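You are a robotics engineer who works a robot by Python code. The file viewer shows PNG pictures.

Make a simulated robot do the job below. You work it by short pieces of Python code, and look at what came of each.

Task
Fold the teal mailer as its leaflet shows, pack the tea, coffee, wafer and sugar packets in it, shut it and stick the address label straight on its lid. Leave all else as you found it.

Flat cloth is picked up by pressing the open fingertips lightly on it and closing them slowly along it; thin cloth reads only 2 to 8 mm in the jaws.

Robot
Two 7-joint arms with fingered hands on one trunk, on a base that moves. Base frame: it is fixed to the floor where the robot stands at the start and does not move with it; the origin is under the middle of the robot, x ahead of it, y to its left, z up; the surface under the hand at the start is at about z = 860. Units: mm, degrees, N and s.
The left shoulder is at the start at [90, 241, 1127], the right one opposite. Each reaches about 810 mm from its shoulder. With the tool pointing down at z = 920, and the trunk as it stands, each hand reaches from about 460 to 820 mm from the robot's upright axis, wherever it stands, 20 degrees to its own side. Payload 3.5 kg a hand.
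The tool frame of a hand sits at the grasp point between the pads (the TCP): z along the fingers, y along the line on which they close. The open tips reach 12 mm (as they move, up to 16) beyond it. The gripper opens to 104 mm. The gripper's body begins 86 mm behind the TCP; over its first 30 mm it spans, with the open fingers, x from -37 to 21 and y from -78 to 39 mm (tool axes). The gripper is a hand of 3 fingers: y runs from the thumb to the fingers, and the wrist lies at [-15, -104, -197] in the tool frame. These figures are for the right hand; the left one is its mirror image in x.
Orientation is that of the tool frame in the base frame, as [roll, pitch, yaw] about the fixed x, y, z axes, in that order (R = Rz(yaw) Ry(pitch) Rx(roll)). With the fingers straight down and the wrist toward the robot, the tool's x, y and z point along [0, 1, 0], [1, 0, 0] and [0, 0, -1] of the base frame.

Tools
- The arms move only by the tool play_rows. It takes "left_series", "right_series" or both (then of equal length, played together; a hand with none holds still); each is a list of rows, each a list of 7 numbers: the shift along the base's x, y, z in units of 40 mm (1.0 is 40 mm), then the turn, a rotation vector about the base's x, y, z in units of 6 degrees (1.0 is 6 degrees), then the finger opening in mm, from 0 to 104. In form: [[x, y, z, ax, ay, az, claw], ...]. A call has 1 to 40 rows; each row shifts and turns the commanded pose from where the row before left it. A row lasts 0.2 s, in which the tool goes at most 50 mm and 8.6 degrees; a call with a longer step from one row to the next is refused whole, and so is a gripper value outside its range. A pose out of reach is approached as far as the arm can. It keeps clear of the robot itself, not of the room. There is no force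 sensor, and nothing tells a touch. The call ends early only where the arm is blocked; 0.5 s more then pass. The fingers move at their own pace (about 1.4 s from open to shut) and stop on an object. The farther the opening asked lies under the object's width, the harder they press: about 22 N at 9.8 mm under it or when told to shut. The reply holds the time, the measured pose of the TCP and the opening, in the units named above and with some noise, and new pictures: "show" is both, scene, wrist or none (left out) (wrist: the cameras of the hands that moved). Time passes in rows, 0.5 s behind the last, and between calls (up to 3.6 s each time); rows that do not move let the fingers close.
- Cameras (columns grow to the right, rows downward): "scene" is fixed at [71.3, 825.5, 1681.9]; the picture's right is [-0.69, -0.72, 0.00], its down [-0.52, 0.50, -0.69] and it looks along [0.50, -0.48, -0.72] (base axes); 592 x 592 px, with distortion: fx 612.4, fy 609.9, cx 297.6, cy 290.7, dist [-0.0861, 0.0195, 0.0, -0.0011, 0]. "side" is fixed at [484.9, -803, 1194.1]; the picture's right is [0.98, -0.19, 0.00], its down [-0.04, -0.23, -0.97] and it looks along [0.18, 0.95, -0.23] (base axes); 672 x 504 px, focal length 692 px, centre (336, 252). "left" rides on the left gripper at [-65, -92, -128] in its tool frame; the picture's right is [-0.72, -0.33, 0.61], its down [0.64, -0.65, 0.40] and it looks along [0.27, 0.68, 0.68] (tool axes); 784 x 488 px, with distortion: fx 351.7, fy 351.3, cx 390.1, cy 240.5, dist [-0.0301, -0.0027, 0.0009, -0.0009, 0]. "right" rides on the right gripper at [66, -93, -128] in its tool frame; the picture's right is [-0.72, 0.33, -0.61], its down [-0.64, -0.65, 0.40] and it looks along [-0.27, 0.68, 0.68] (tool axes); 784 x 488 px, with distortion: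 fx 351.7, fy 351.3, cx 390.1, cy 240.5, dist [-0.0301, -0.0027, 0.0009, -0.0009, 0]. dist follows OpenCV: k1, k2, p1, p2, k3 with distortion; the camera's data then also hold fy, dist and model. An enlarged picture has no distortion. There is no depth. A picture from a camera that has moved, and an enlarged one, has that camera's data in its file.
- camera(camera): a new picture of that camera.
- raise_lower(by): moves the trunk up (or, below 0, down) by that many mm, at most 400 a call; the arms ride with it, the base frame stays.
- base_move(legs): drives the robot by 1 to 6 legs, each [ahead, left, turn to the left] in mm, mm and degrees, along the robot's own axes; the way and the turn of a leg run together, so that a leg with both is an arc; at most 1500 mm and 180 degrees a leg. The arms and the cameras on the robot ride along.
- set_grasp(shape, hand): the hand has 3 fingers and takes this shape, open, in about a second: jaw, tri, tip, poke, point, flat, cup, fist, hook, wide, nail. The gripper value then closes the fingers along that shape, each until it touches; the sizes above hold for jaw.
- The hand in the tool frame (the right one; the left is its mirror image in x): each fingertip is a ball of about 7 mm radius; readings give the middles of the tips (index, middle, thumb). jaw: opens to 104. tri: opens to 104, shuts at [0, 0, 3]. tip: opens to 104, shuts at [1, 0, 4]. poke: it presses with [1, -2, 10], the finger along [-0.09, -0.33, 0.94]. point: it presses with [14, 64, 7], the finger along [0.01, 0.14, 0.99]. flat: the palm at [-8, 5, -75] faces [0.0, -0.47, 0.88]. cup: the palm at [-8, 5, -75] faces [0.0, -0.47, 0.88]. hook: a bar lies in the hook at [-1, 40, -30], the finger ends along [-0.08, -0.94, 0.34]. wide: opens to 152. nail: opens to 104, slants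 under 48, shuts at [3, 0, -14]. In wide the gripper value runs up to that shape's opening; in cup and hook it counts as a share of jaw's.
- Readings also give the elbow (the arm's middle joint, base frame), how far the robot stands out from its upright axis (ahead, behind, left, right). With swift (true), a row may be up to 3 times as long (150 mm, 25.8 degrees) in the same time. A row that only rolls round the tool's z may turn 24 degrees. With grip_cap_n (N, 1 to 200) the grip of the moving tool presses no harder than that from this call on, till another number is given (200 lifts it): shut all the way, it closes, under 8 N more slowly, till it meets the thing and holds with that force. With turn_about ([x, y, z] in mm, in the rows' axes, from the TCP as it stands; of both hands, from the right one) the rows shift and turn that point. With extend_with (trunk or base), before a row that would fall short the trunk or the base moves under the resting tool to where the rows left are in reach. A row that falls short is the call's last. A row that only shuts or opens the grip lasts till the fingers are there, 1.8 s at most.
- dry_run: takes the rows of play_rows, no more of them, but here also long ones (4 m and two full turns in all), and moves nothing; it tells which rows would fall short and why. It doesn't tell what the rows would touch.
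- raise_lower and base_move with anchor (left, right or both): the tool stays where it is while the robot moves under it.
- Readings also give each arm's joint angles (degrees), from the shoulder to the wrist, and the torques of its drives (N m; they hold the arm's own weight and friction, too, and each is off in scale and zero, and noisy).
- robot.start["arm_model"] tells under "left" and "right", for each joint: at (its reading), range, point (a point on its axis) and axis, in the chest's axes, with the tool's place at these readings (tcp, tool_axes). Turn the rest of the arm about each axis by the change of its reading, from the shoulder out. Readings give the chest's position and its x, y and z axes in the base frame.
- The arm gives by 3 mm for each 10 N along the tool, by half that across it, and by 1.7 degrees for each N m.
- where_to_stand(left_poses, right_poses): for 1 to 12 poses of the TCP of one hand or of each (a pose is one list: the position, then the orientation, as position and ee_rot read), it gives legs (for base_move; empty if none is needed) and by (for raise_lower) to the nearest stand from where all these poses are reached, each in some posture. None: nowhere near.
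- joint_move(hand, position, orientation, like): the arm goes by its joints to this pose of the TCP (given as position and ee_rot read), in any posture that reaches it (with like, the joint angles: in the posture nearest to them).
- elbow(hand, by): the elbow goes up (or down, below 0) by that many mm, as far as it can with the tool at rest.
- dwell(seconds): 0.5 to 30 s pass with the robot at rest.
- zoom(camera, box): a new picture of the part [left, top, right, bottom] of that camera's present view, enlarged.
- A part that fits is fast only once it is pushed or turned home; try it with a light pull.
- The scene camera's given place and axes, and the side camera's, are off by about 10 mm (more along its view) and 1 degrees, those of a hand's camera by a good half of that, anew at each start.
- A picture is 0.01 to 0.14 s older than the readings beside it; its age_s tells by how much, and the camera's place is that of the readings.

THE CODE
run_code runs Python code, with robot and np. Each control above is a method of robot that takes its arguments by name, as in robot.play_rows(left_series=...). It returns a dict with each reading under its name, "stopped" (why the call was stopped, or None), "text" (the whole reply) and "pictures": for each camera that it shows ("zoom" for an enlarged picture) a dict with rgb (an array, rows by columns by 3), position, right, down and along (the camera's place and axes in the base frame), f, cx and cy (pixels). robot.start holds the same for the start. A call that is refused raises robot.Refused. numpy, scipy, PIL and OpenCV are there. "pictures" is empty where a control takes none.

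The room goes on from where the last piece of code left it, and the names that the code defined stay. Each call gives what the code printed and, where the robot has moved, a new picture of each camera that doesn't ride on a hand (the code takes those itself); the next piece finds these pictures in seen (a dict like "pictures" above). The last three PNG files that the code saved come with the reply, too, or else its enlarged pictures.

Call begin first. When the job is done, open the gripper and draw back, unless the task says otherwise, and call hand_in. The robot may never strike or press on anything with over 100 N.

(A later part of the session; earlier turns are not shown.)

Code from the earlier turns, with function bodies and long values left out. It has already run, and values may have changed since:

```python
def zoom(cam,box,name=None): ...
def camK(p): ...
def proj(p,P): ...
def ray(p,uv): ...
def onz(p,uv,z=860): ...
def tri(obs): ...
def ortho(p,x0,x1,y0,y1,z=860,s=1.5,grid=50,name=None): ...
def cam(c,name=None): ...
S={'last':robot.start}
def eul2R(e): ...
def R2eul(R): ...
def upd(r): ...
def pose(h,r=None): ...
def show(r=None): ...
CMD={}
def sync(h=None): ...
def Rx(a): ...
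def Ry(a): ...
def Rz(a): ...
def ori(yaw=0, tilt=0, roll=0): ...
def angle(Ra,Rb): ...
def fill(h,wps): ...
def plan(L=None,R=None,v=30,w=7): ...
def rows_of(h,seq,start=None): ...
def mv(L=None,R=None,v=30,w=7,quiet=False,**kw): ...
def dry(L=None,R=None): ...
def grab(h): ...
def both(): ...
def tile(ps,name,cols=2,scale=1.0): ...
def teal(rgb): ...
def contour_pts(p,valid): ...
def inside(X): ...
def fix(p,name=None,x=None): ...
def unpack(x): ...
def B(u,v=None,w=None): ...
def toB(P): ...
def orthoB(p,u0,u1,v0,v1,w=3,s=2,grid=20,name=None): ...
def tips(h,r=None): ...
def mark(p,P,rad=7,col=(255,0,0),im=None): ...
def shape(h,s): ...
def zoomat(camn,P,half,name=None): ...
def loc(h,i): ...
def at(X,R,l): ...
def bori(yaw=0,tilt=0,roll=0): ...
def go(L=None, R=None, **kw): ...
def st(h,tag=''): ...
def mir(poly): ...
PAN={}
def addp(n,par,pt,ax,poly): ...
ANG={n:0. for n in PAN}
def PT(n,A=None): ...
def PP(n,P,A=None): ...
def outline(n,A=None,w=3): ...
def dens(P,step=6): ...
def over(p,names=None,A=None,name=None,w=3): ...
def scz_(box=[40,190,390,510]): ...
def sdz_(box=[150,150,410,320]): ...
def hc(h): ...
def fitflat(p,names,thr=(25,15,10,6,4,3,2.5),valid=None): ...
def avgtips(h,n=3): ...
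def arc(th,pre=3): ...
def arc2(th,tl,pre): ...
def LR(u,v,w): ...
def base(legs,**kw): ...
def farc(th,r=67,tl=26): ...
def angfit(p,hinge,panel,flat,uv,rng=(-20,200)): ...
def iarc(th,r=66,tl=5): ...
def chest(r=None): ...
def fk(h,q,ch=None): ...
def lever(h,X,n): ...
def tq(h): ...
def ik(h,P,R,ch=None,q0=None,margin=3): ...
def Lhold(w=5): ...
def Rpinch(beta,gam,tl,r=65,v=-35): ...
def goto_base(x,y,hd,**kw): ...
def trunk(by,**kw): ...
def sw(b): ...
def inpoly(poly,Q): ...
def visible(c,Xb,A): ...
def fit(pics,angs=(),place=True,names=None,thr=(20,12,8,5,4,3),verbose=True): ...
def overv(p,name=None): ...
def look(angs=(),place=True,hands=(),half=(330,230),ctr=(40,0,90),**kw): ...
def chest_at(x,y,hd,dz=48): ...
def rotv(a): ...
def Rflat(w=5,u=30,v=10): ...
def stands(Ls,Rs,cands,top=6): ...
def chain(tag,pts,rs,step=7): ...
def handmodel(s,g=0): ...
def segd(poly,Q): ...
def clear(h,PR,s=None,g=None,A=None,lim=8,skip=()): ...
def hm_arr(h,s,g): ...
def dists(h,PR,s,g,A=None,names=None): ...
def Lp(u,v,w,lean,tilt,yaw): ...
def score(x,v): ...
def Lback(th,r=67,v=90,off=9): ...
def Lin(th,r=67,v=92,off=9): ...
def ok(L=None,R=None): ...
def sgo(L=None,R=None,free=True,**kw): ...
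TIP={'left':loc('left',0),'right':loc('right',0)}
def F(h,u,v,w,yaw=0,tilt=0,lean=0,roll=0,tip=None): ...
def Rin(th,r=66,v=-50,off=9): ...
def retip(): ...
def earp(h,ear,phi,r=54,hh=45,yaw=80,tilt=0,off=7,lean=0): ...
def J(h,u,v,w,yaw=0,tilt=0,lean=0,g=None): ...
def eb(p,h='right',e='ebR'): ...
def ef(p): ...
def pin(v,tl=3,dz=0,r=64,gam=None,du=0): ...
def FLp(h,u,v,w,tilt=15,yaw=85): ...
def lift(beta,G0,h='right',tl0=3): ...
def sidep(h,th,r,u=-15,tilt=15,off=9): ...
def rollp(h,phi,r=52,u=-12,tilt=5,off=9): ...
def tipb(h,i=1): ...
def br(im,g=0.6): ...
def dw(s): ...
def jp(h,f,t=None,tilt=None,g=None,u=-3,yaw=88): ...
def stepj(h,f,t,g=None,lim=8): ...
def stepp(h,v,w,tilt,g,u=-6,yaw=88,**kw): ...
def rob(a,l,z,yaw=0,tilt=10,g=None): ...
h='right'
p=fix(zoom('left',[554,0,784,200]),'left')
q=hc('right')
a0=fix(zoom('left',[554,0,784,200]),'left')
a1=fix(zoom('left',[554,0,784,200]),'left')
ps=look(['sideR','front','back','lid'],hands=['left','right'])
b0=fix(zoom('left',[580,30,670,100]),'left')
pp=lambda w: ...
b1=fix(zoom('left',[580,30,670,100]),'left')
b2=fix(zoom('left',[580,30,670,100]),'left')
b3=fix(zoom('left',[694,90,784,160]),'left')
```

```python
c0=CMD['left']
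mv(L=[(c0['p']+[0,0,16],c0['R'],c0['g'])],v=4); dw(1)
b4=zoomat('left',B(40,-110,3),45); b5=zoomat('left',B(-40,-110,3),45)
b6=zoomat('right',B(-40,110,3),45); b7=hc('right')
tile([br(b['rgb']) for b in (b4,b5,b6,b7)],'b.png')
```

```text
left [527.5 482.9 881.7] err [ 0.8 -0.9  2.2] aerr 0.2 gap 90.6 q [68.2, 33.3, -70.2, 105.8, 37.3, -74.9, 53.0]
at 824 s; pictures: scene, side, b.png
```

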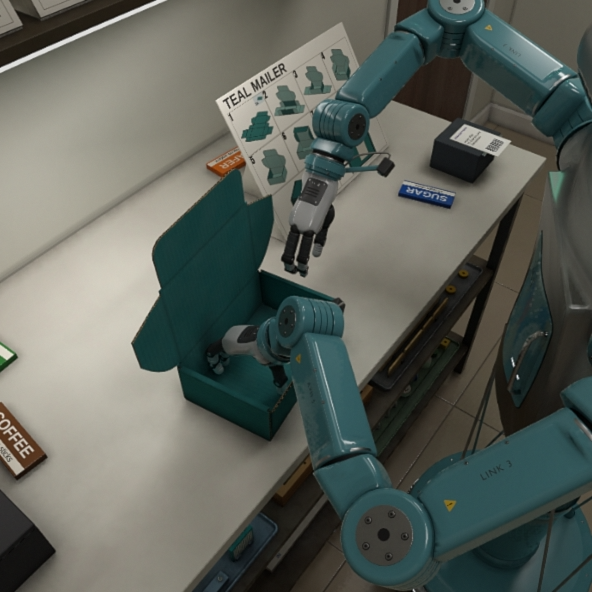

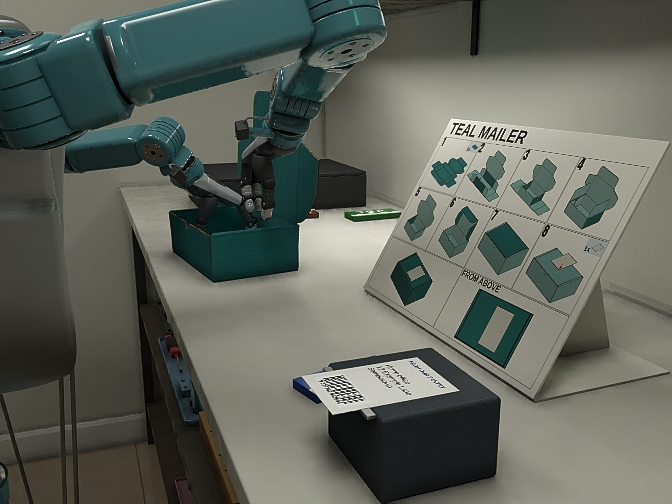

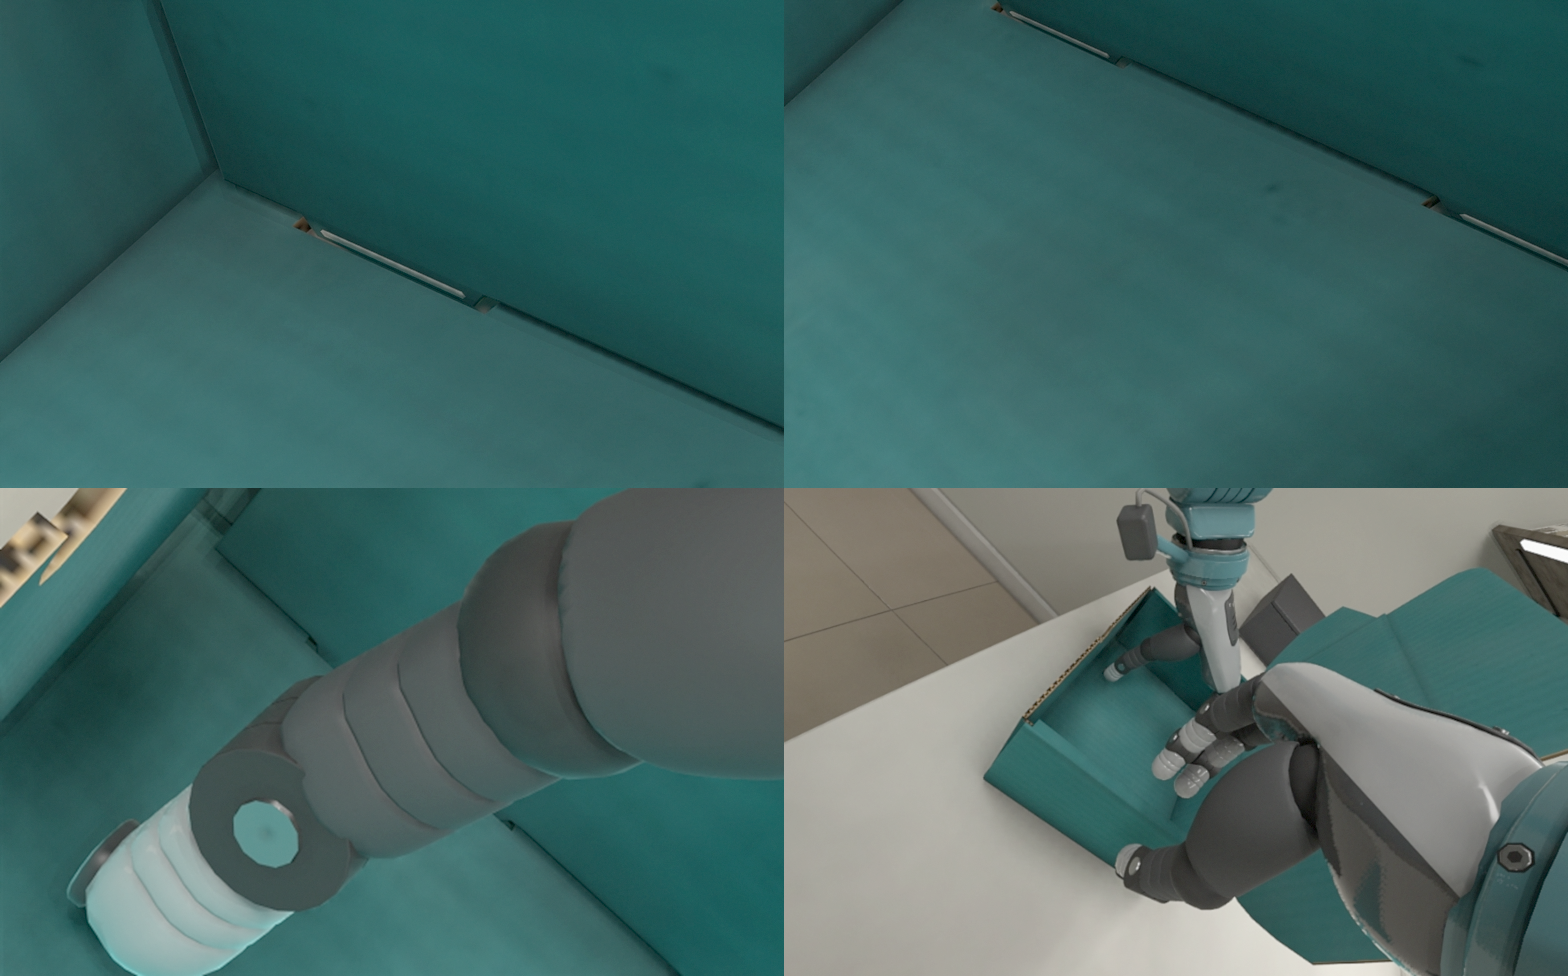

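```python
sgo(L=[J('left',0,45,125,0,0,g=80),J('left',-10,112,130,3.5,0,g=80)],R=[(B(-20,-150,170),bori(60,5),60),(B(-20,-130,170),bori(30,3),60)],v=25)
sgo(R=[J('right',-5,-60,140,0,0,g=90),J('right',0,-45,100,0,0,g=90),J('right',0,-45,22,0,0,g=90)],v=25)
b4=zoomat('right',B(40,110,3),45); b5=zoomat('right',B(-40,110,3),45); b7=hc('right')
tile([br(b['rgb']) for b in (b4,b5,b7)],'b.png')
```

```text
left [495.6 547.9 990.9] err [ 1.2  1.1 -0.1] aerr 0.1 gap 76.7 q [78.0, 42.9, -61.2, 110.0, 53.1, -82.6, 45.8]
right [ 556.8  314.6 1031.4] err [-2.6  1.1  0.4] aerr 0.4 gap 58.2 q [134.6, 26.9, -118.2, 124.4, 67.4, -59.7, 93.2]
right [551.6 400.9 885.1] err [-0.7  0.4  2.1] aerr 0.3 gap 89.4 q [107.2, 0.6, -117.0, 93.0, 61.5, -77.2, 117.8]
at 830 s; pictures: scene, side, b.png
```

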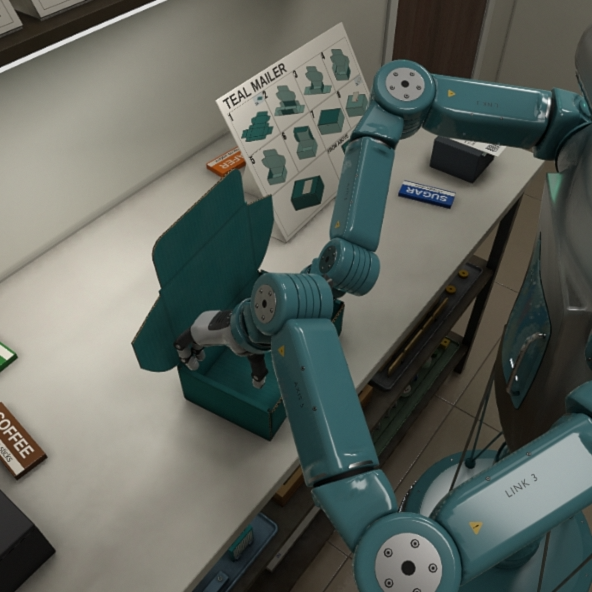

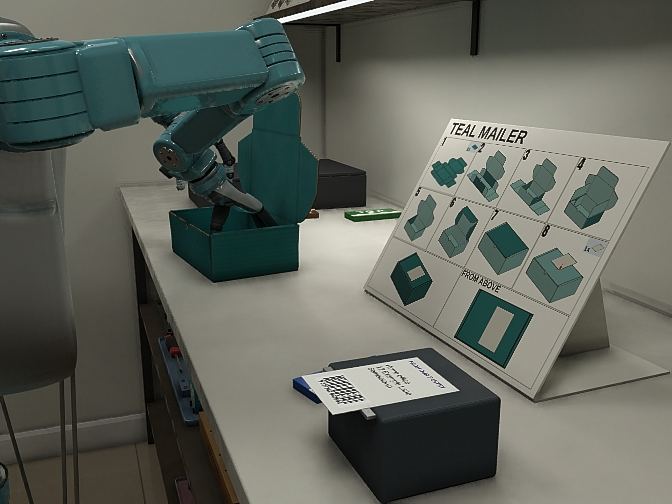

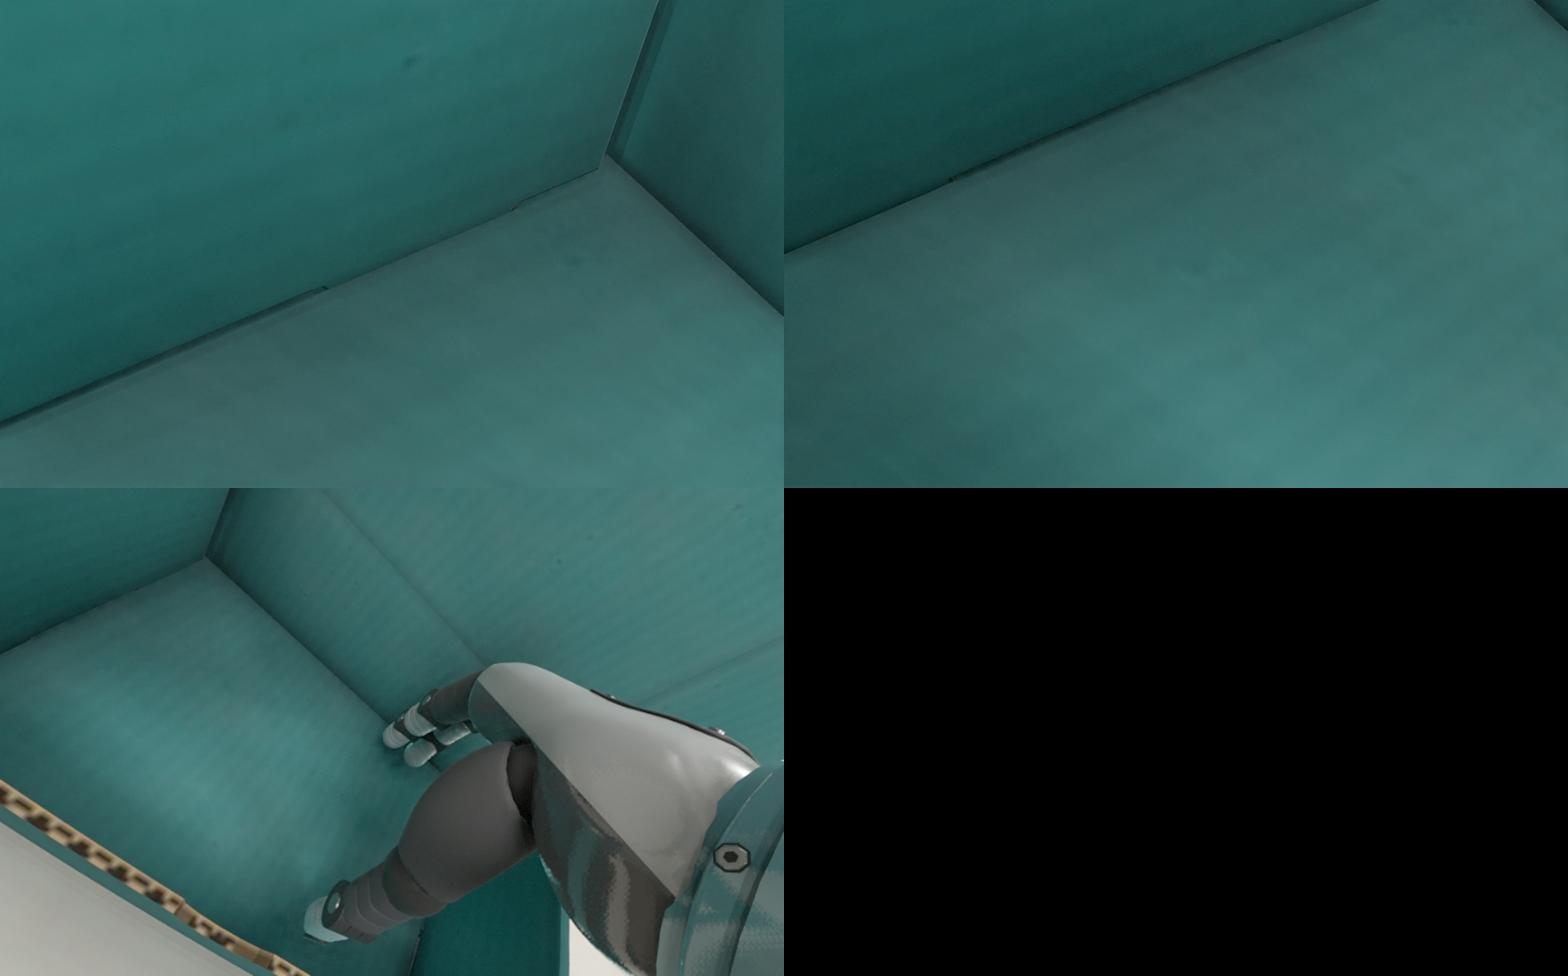

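```python
sgo(R=[J('right',0,-45,110,0,0,g=80),(B(-20,-130,160),bori(30,3),60),(B(-20,-150,160),bori(60,5),40)],v=25)
sgo(L=[J('left',-5,45,125,0,0,g=88),J('left',0,40,22,0,0,g=88)],R=[pp(130),pp(110)],v=25)
ps=look([],hands=['left','right'])
zt=lambda: zoomat('left',B(40,-110,3),30)
b0=zt()
pp=lambda w,v=113.5: jp('right',(v,w),tilt=5,g=40,u=0)
sgo(R=[pp(96)],v=10); ims=[b0]
for w in (90,86,82,79):
    mv(R=[pp(w)],v=4,quiet=True); print(w,tipb('right',0),tipb('right',1),S['last']['right_finger_gap'])
    if w in(86,79): ims.append(zt())
dw(1.0)
mv(R=[pp(120)],v=10,quiet=True); ims.append(zt())
tile([br(b['rgb']) for b in ims],'b.png')
```

```text
right [ 567.2  293.8 1019.9] err [ 1.6 -0.6 -1.1] aerr 0.3 gap 40.5 q [125.5, 44.2, -113.6, 124.5, 72.8, -42.6, 48.1]
left [524.  481.6 881.9] err [-2.1  0.2 -1.1] aerr 0.2 gap 84.2 q [68.4, 33.8, -70.4, 106.7, 38.2, -74.7, 52.0]
right [579.2 306.4 973.3] err [ 0.5 -1.1  1. ] aerr 0.2 gap 40.6 q [111.3, 43.0, -109.2, 108.3, 105.0, -36.0, -13.7]
fit [538.  444.7  17.8] {} inl 935/1918 rms 1.37
right [577.3 310.2 958. ] err [-0.4  0.4 -0.3] aerr 0.1 gap 40.6 q [110.6, 41.9, -111.3, 107.7, 104.0, -33.5, -13.6]
90 [  -8.7 -113.1   89.6] [   7.8 -112.4   88.8] 40.6
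86 [  -8.7 -113.3   89.1] [   8.3 -114.4   89.3] 40.5
82 [  -8.1 -110.8   89.3] [   8.8 -111.9   89.5] 40.3
79 [  -6.9 -110.6   89.4] [  10.  -111.7   89.7] 40.3
at 843 s; pictures: scene, side, a.png, b.png
```

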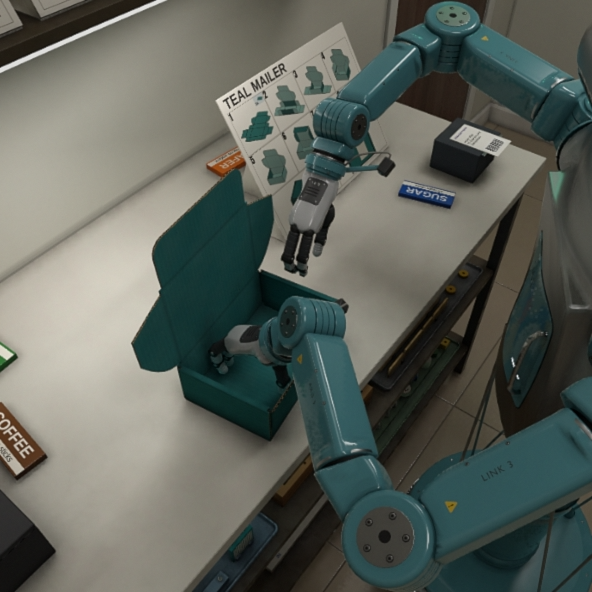

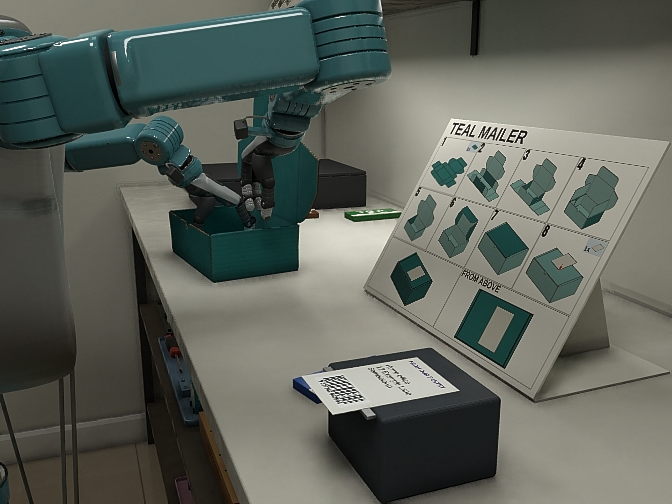

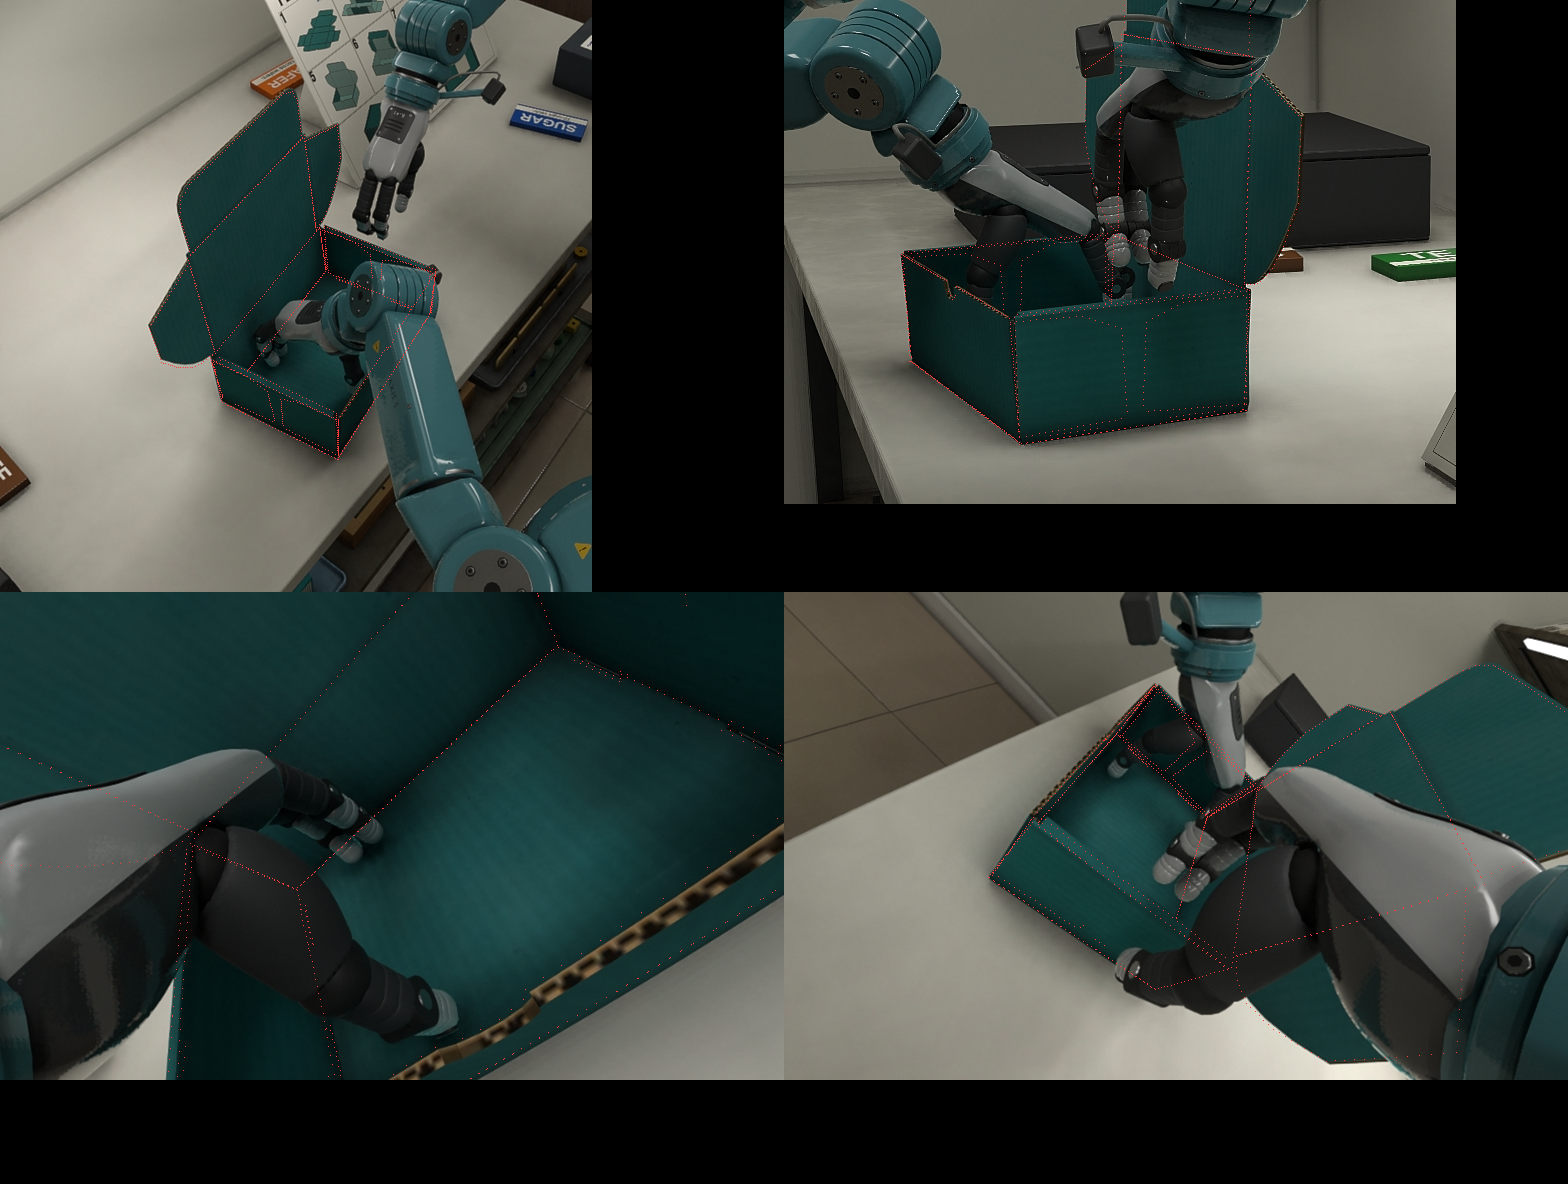

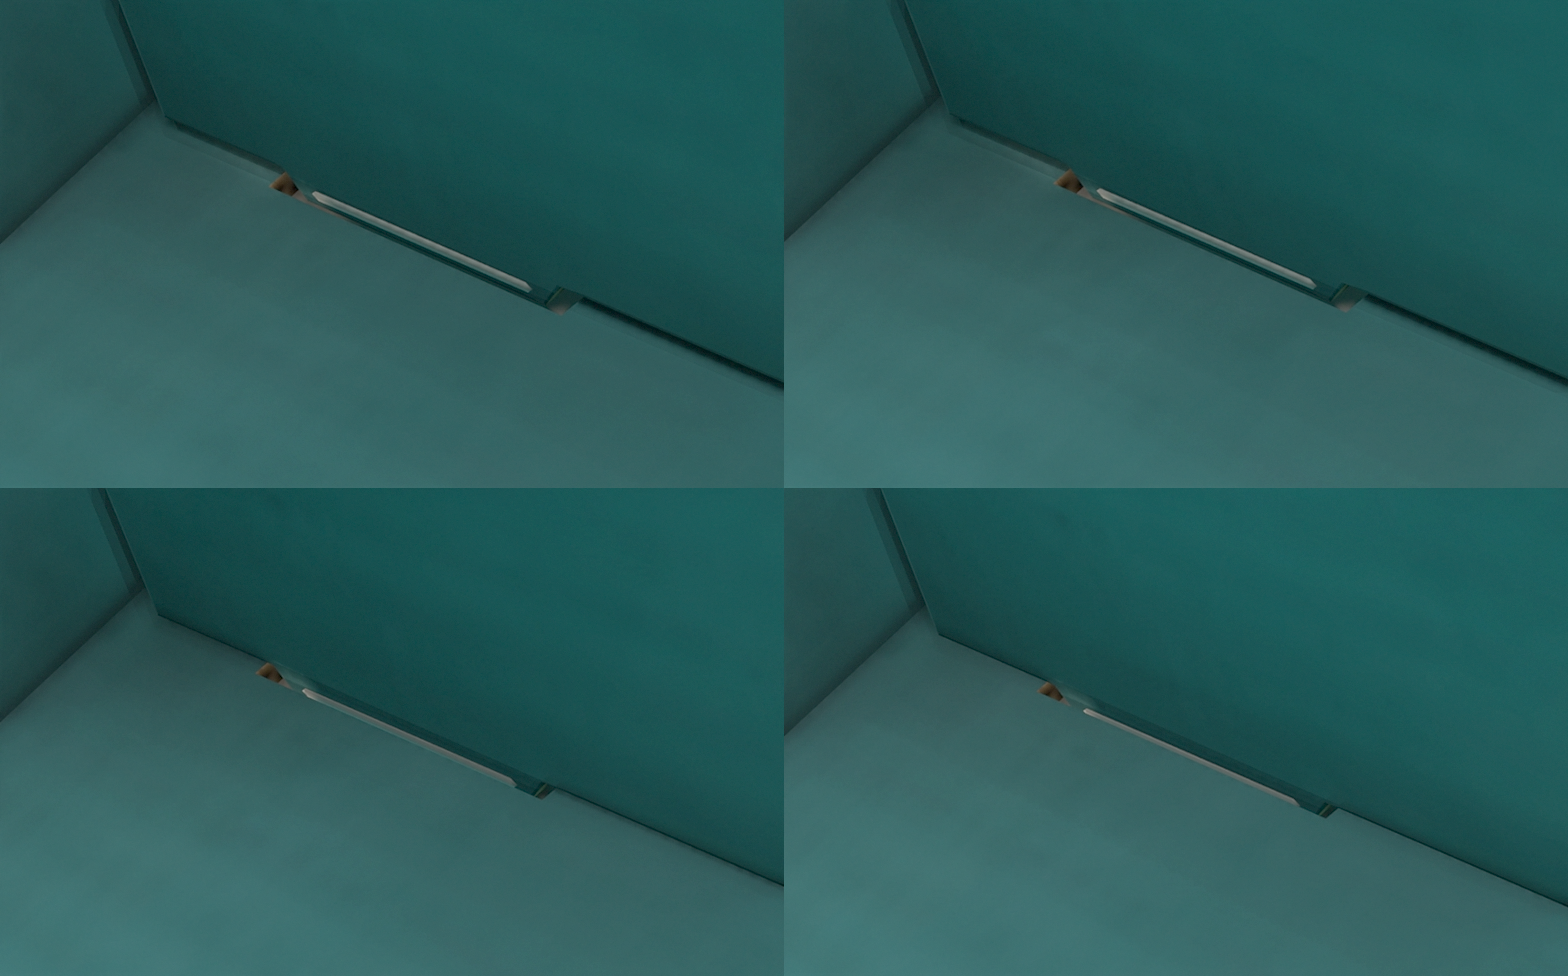

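```python
for n in ('lid','dustR','tuck','back','front'): print(n,np.round(PAN[n]['poly'],0).tolist())
fit(ps,['back','lid','tuck','dustR','dustL'],False)
PT_POINT={'right':np.array([13.5,63,0.]),'left':np.array([-13.5,63,0.])}
def dustpt(h,th,s=62,d=52,off=9,lid=None):
    sg=1 if h=='left' else -1; n='dust'+h[0].upper(); A=dict(ANG); A[n]=th
    if lid is not None: A['lid']=lid
    R_,t=PT(n,A); 
    return R_@np.array([155.5+s,sg*(107.5+d),1.5-off])+t
for th in (0,30,60,90,100): print(th,dustpt('right',th))
for th,yw in ((-12,80),(0,80),(30,75),(60,70),(90,65),(100,65)):
    X=dustpt('right',th); p=F('right',*X,yaw=yw,tilt=40,tip=PT_POINT['right'])
    print(th,clear('right',p,s='point',A={'dustR':max(th,0)},lim=14),ok(None,[p]))
```

```text
lid [[156.0, -108.0], [304.0, -108.0], [304.0, 108.0], [156.0, 108.0]]
dustR [[158.0, -107.0], [162.0, -126.0], [172.0, -143.0], [192.0, -160.0], [221.0, -177.0], [273.0, -177.0], [297.0, -107.0]]
tuck [[304.0, -102.0], [355.0, -102.0], [370.0, -96.0], [377.0, -81.0], [377.0, 81.0], [370.0, 96.0], [355.0, 102.0], [304.0, 102.0]]
back [[76.0, -116.0], [156.0, -116.0], [156.0, 116.0], [76.0, 116.0]]
front [[-76.0, -116.0], [-156.0, -116.0], [-156.0, -11.0], [-149.0, -8.0], [-145.0, 0.0], [-149.0, 8.0], [-156.0, 11.0], [-156.0, 116.0], [-76.0, 116.0]]
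fit [538.  444.7  17.8] {'back': 83.6, 'lid': 4.3, 'tuck': -0.0, 'dustR': 1.9, 'dustL': 1.9} inl 933/1918 rms 1.31
0 [  96.6 -159.5  141.6]
30 [  68.9 -156.9  142.7]
60 [  46.2 -140.8  143.5]
90 [  34.6 -115.5  143.9]
100 [  33.9 -106.2  144. ]
-12 idx-dustR:6 Ttip-dustR:10 Itip-dustR:11 True
0 idx-dustR:-3 Itip-dustR:0 Ttip-dustR:12 True
30 Itip-dustR:-1 idx-dustR:2 True
60 Itip-dustR:-2 idx-dustR:5 True
90 Itip-dustR:-2 idx-dustR:7 True
100 Itip-dustR:-2 idx-dustR:7 True
at 843 s; pictures: scene, side
```

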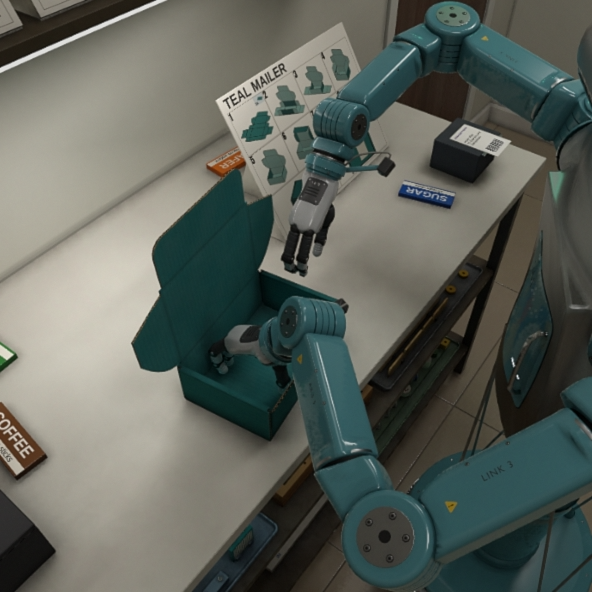

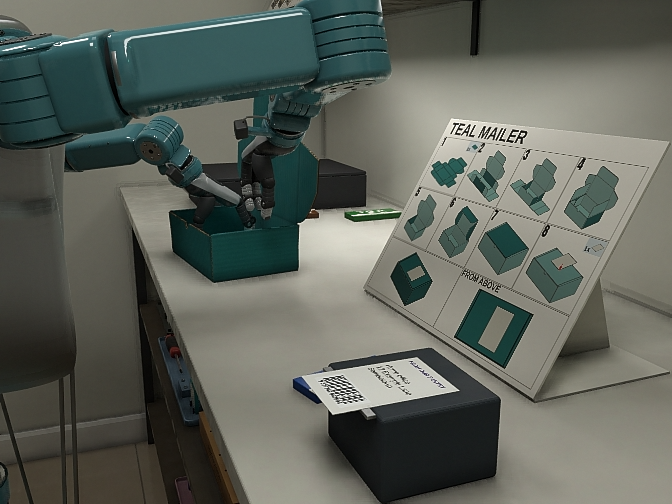

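```python
ANG.update(back=86,lid=1.5,dustR=0,dustL=0,tuck=0)
mv(L=[J('left',0,40,12,0,0,g=88),J('left',0,40,5,0,0,g=88)],v=5)
sgo(R=[(B(20,-220,170),bori(88,20),40),(B(60,-270,160),bori(88,40),40)],v=25)
shape('right','point'); dw(0.5); retip(); print(TIP)
X=dustpt('right',-14,d=50)
sgo(R=[F('right',X[0],-215,X[2],88,40),F('right',X[0],X[1],X[2],88,40)],v=15)
ps=look(['lid','dustR','tuck','dustL'],hands=['left','right']); print(tipb('right',0))
```

```text
left [526.9 481.5 873.4] err [ 1.2 -1.3  7.4] aerr 0.8 gap 86.4 q [67.1, 33.8, -70.7, 105.9, 36.1, -72.7, 52.0]
right [ 677.1  208.8 1021. ] err [-0.7  2.7  0. ] aerr 0.2 gap 40.8 q [79.2, 70.1, -79.0, 97.1, 160.3, -44.4, -85.7]
{'left': array([ 10.8, 105.8, -19.1]), 'right': array([14.2, 63.6,  0.7])}
right [714.3 285.8 961.2] err [ 1.5 -1.5 -0.8] aerr 0.2 gap 95.9 q [63.5, 48.3, -58.0, 76.2, 141.2, -50.5, -80.7]
fit [541.9 443.1  17.1] {'lid': 1.4, 'dustR': 0.1, 'tuck': -1.0, 'dustL': 1.9} inl 1135/2104 rms 1.30
[ 105.3 -151.4  140.3]
at 852 s; pictures: scene, side, a.png
```

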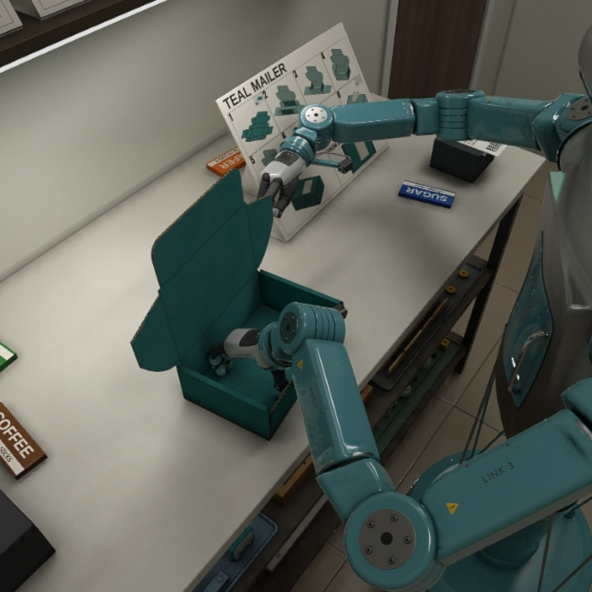

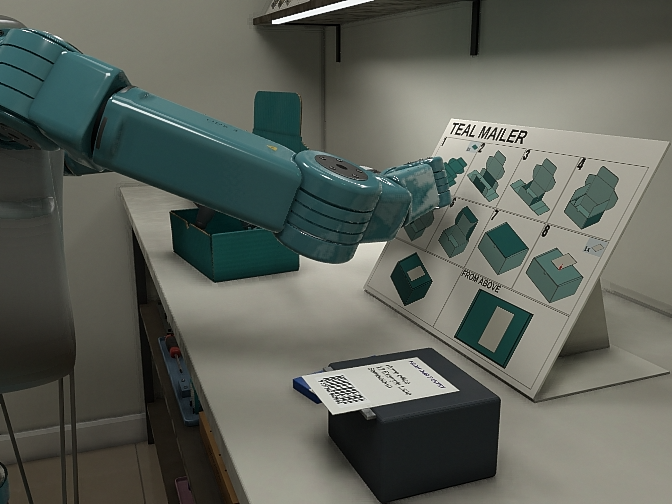

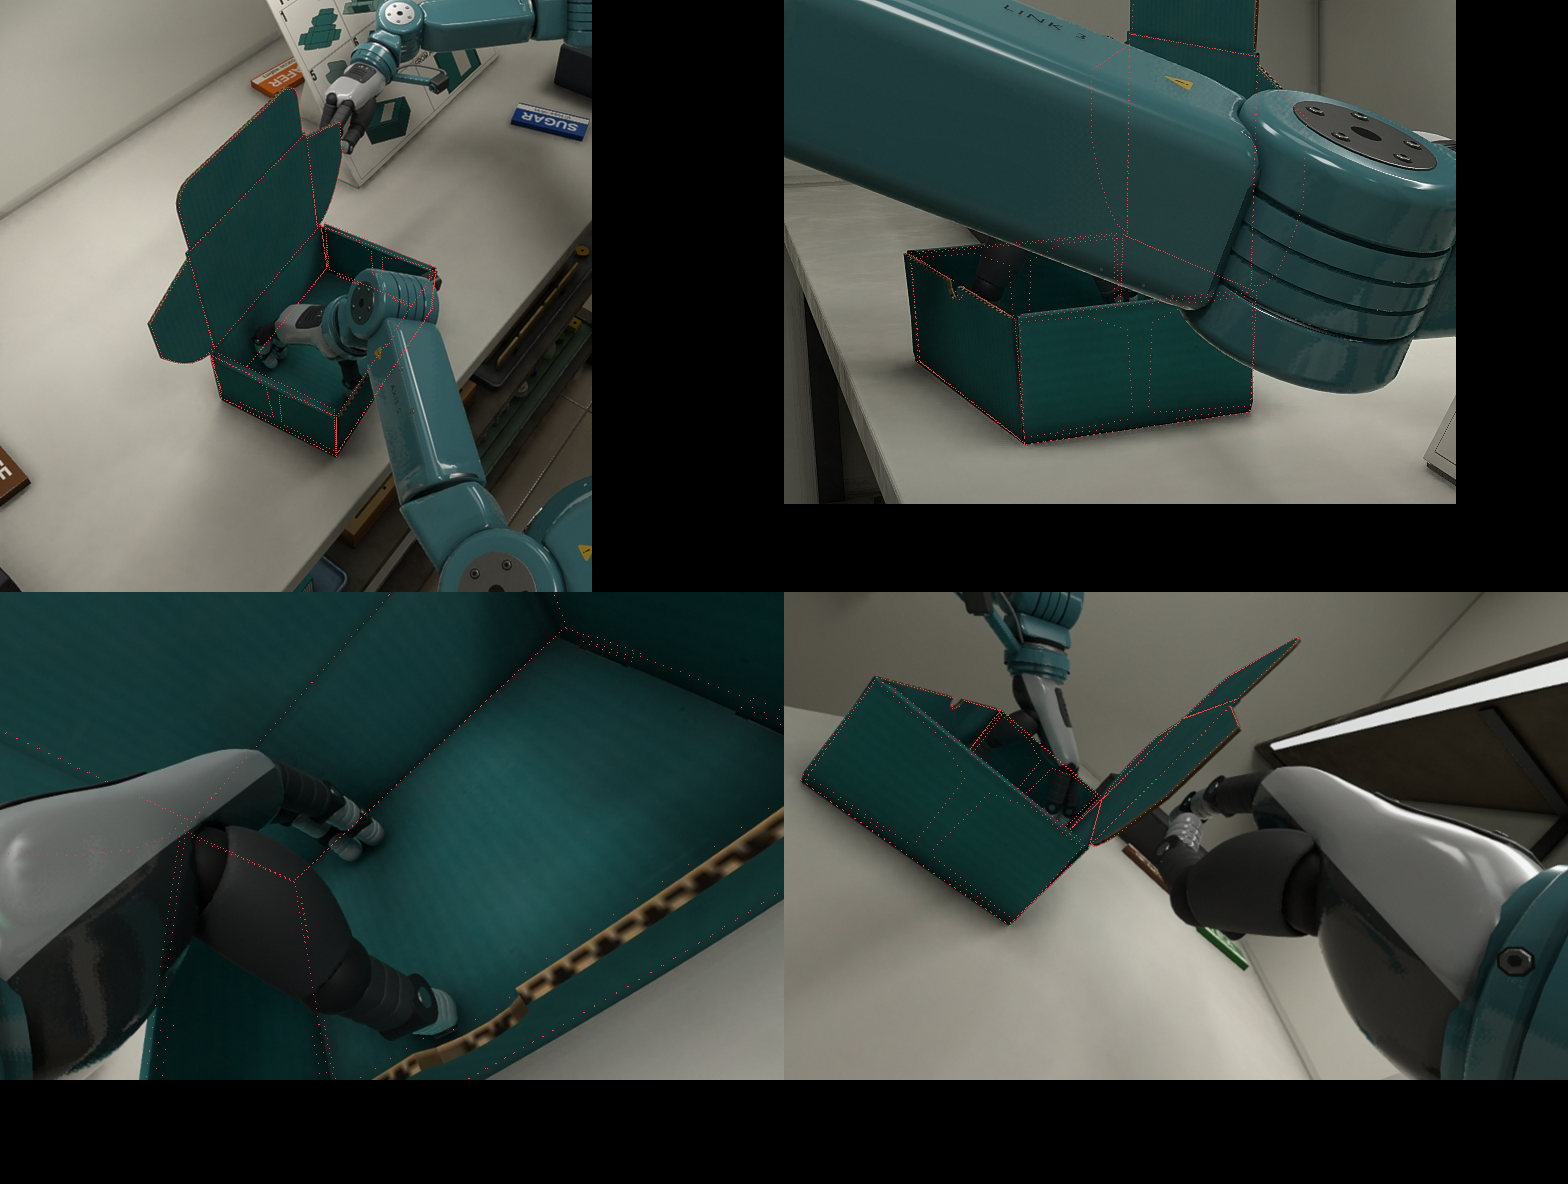

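```python
wp=[F('right',*dustpt('right',th,d=50),yw,40) for th,yw in ((0,86),(15,82),(30,78),(50,72))]
sgo(R=wp,free=False,v=10)
ANG.update(dustR=38,lid=10)
ps=look(['lid','dustR','tuck','back'],hands=['left','right']); print(tipb('right',0))
```

```text
right [651.  266.4 963.3] err [ 3.4 -2.8 -1.1] aerr 0.6 gap 0.0 q [61.7, 65.5, -70.4, 112.4, 127.5, -10.0, -57.8]
fit [541.2 442.1  16.4] {'lid': 7.3, 'dustR': 21.5, 'tuck': -1.3, 'back': 91.6} inl 1033/2054 rms 1.09
[  58.5 -149.3  141.2]
at 854 s; pictures: scene, side, a.png
```

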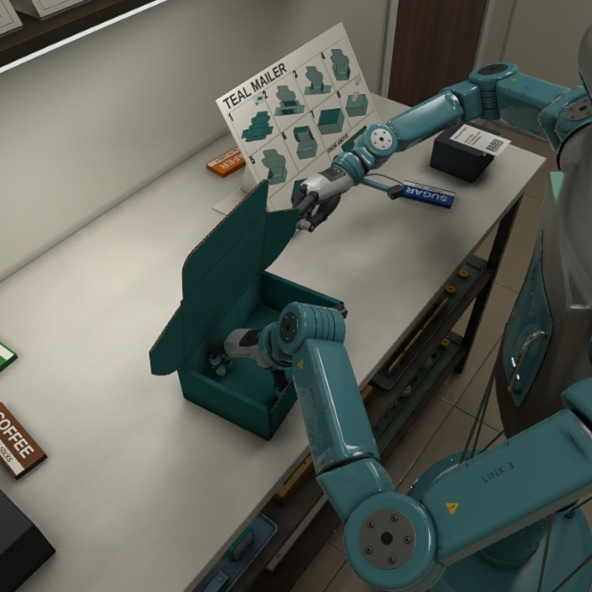

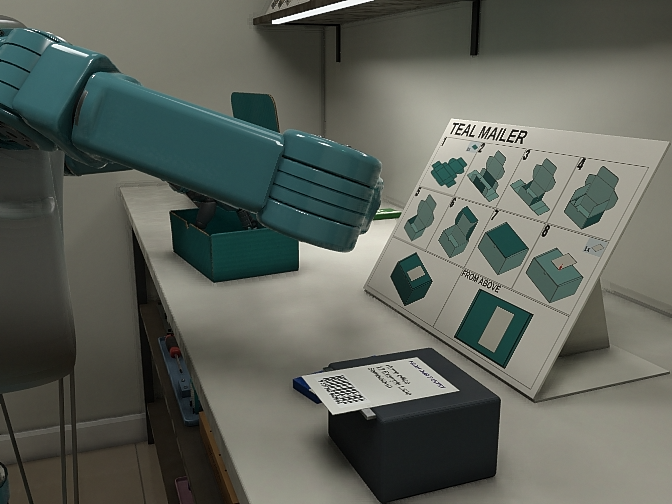

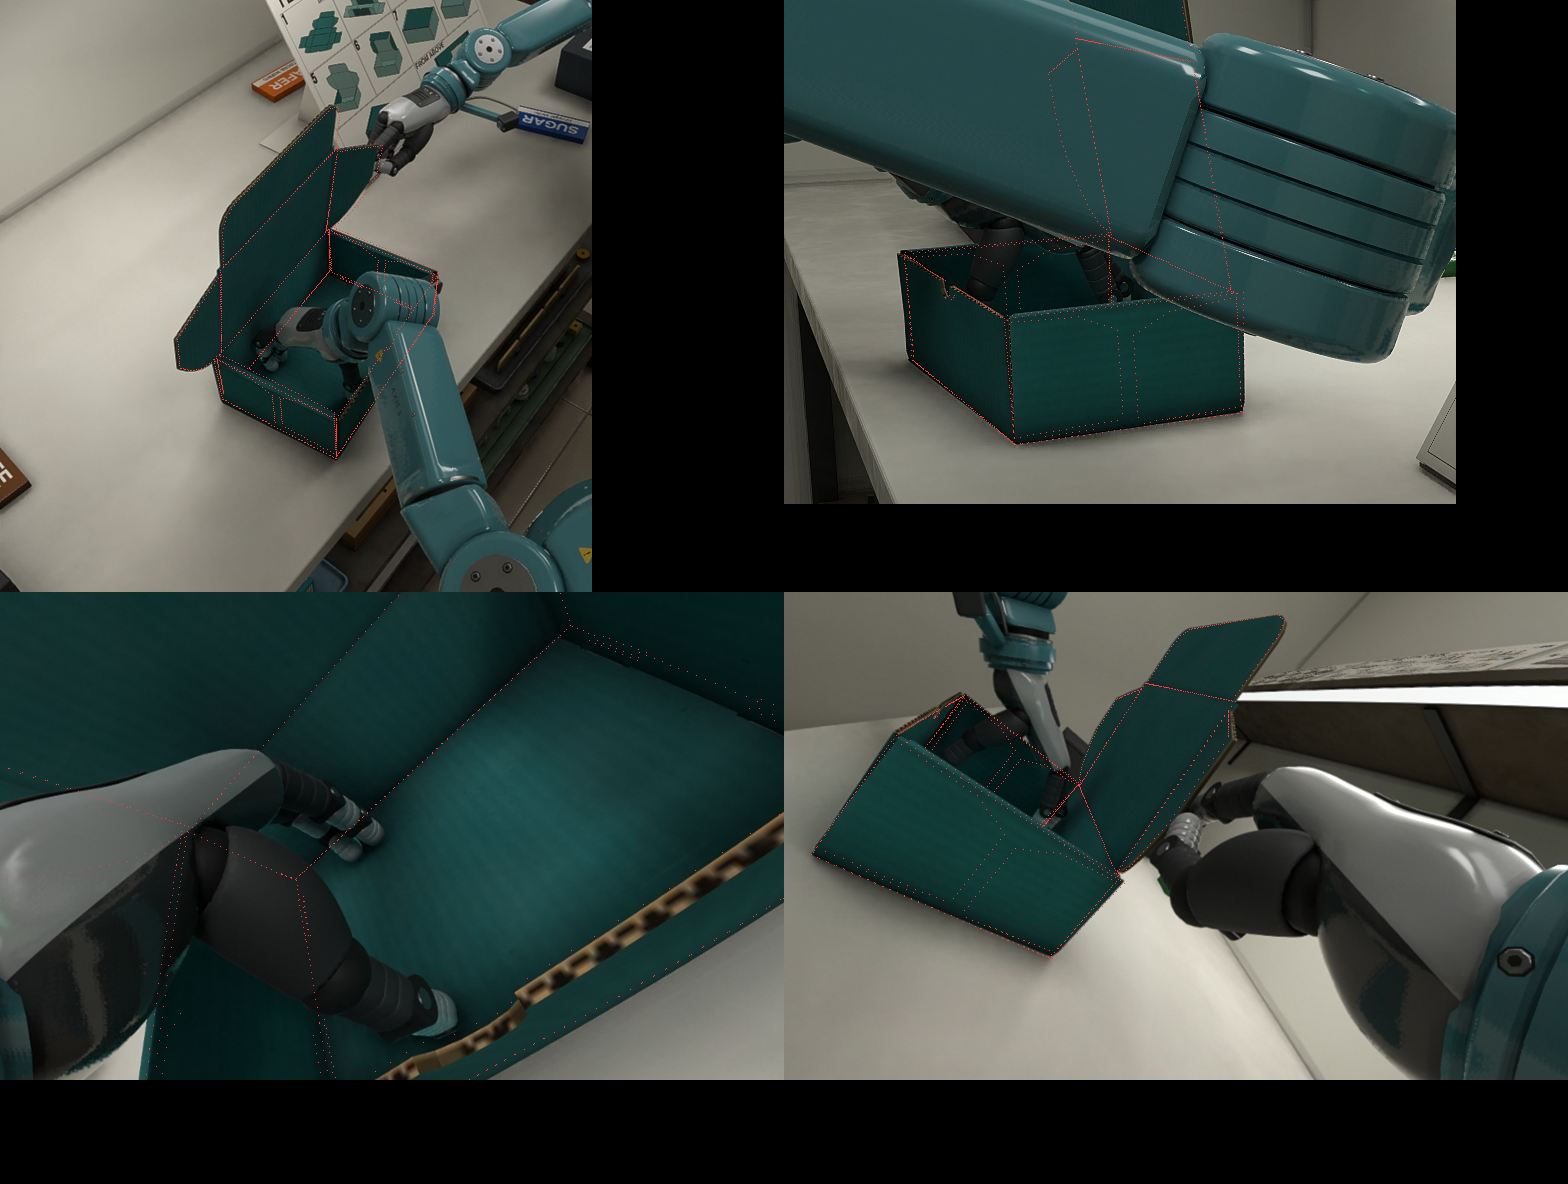

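```python
def dpt(h,th,back,lid,d=50,s=62):
    A0=dict(ANG); ANG.update(back=back,lid=lid); X=dustpt(h,th,s=s,d=d); ANG.update(A0); return X
path=[(35,92,9,70),(50,92,9,68),(65,91,7,66)]
for th,bk,ld,yw in path: print(dpt('right',th,bk,ld,d=48))
sgo(R=[F('right',*dpt('right',th,bk,ld,d=48),yw,40) for th,bk,ld,yw in path],free=False,v=8)
ANG.update(dustR=62,lid=7,back=91)
ps=look(['lid','dustR','back'],hands=['left','right']); print(tipb('right',0))
```

```text
[  41.6 -151.8  137.4]
[  30.7 -144.9  135.3]
[  26.3 -135.4  136.2]
right [614.  266.9 957.2] err [ 1.8 -2.1  0.3] aerr 0.6 gap 96.2 q [88.9, 66.9, -108.3, 124.4, 134.5, 15.3, -59.8]
fit [539.8 441.2  15.7] {'lid': 13.8, 'dustR': 53.0, 'back': 90.7} inl 1082/2074 rms 1.25
[  30.1 -140.   135.9]
at 856 s; pictures: scene, side, a.png
```

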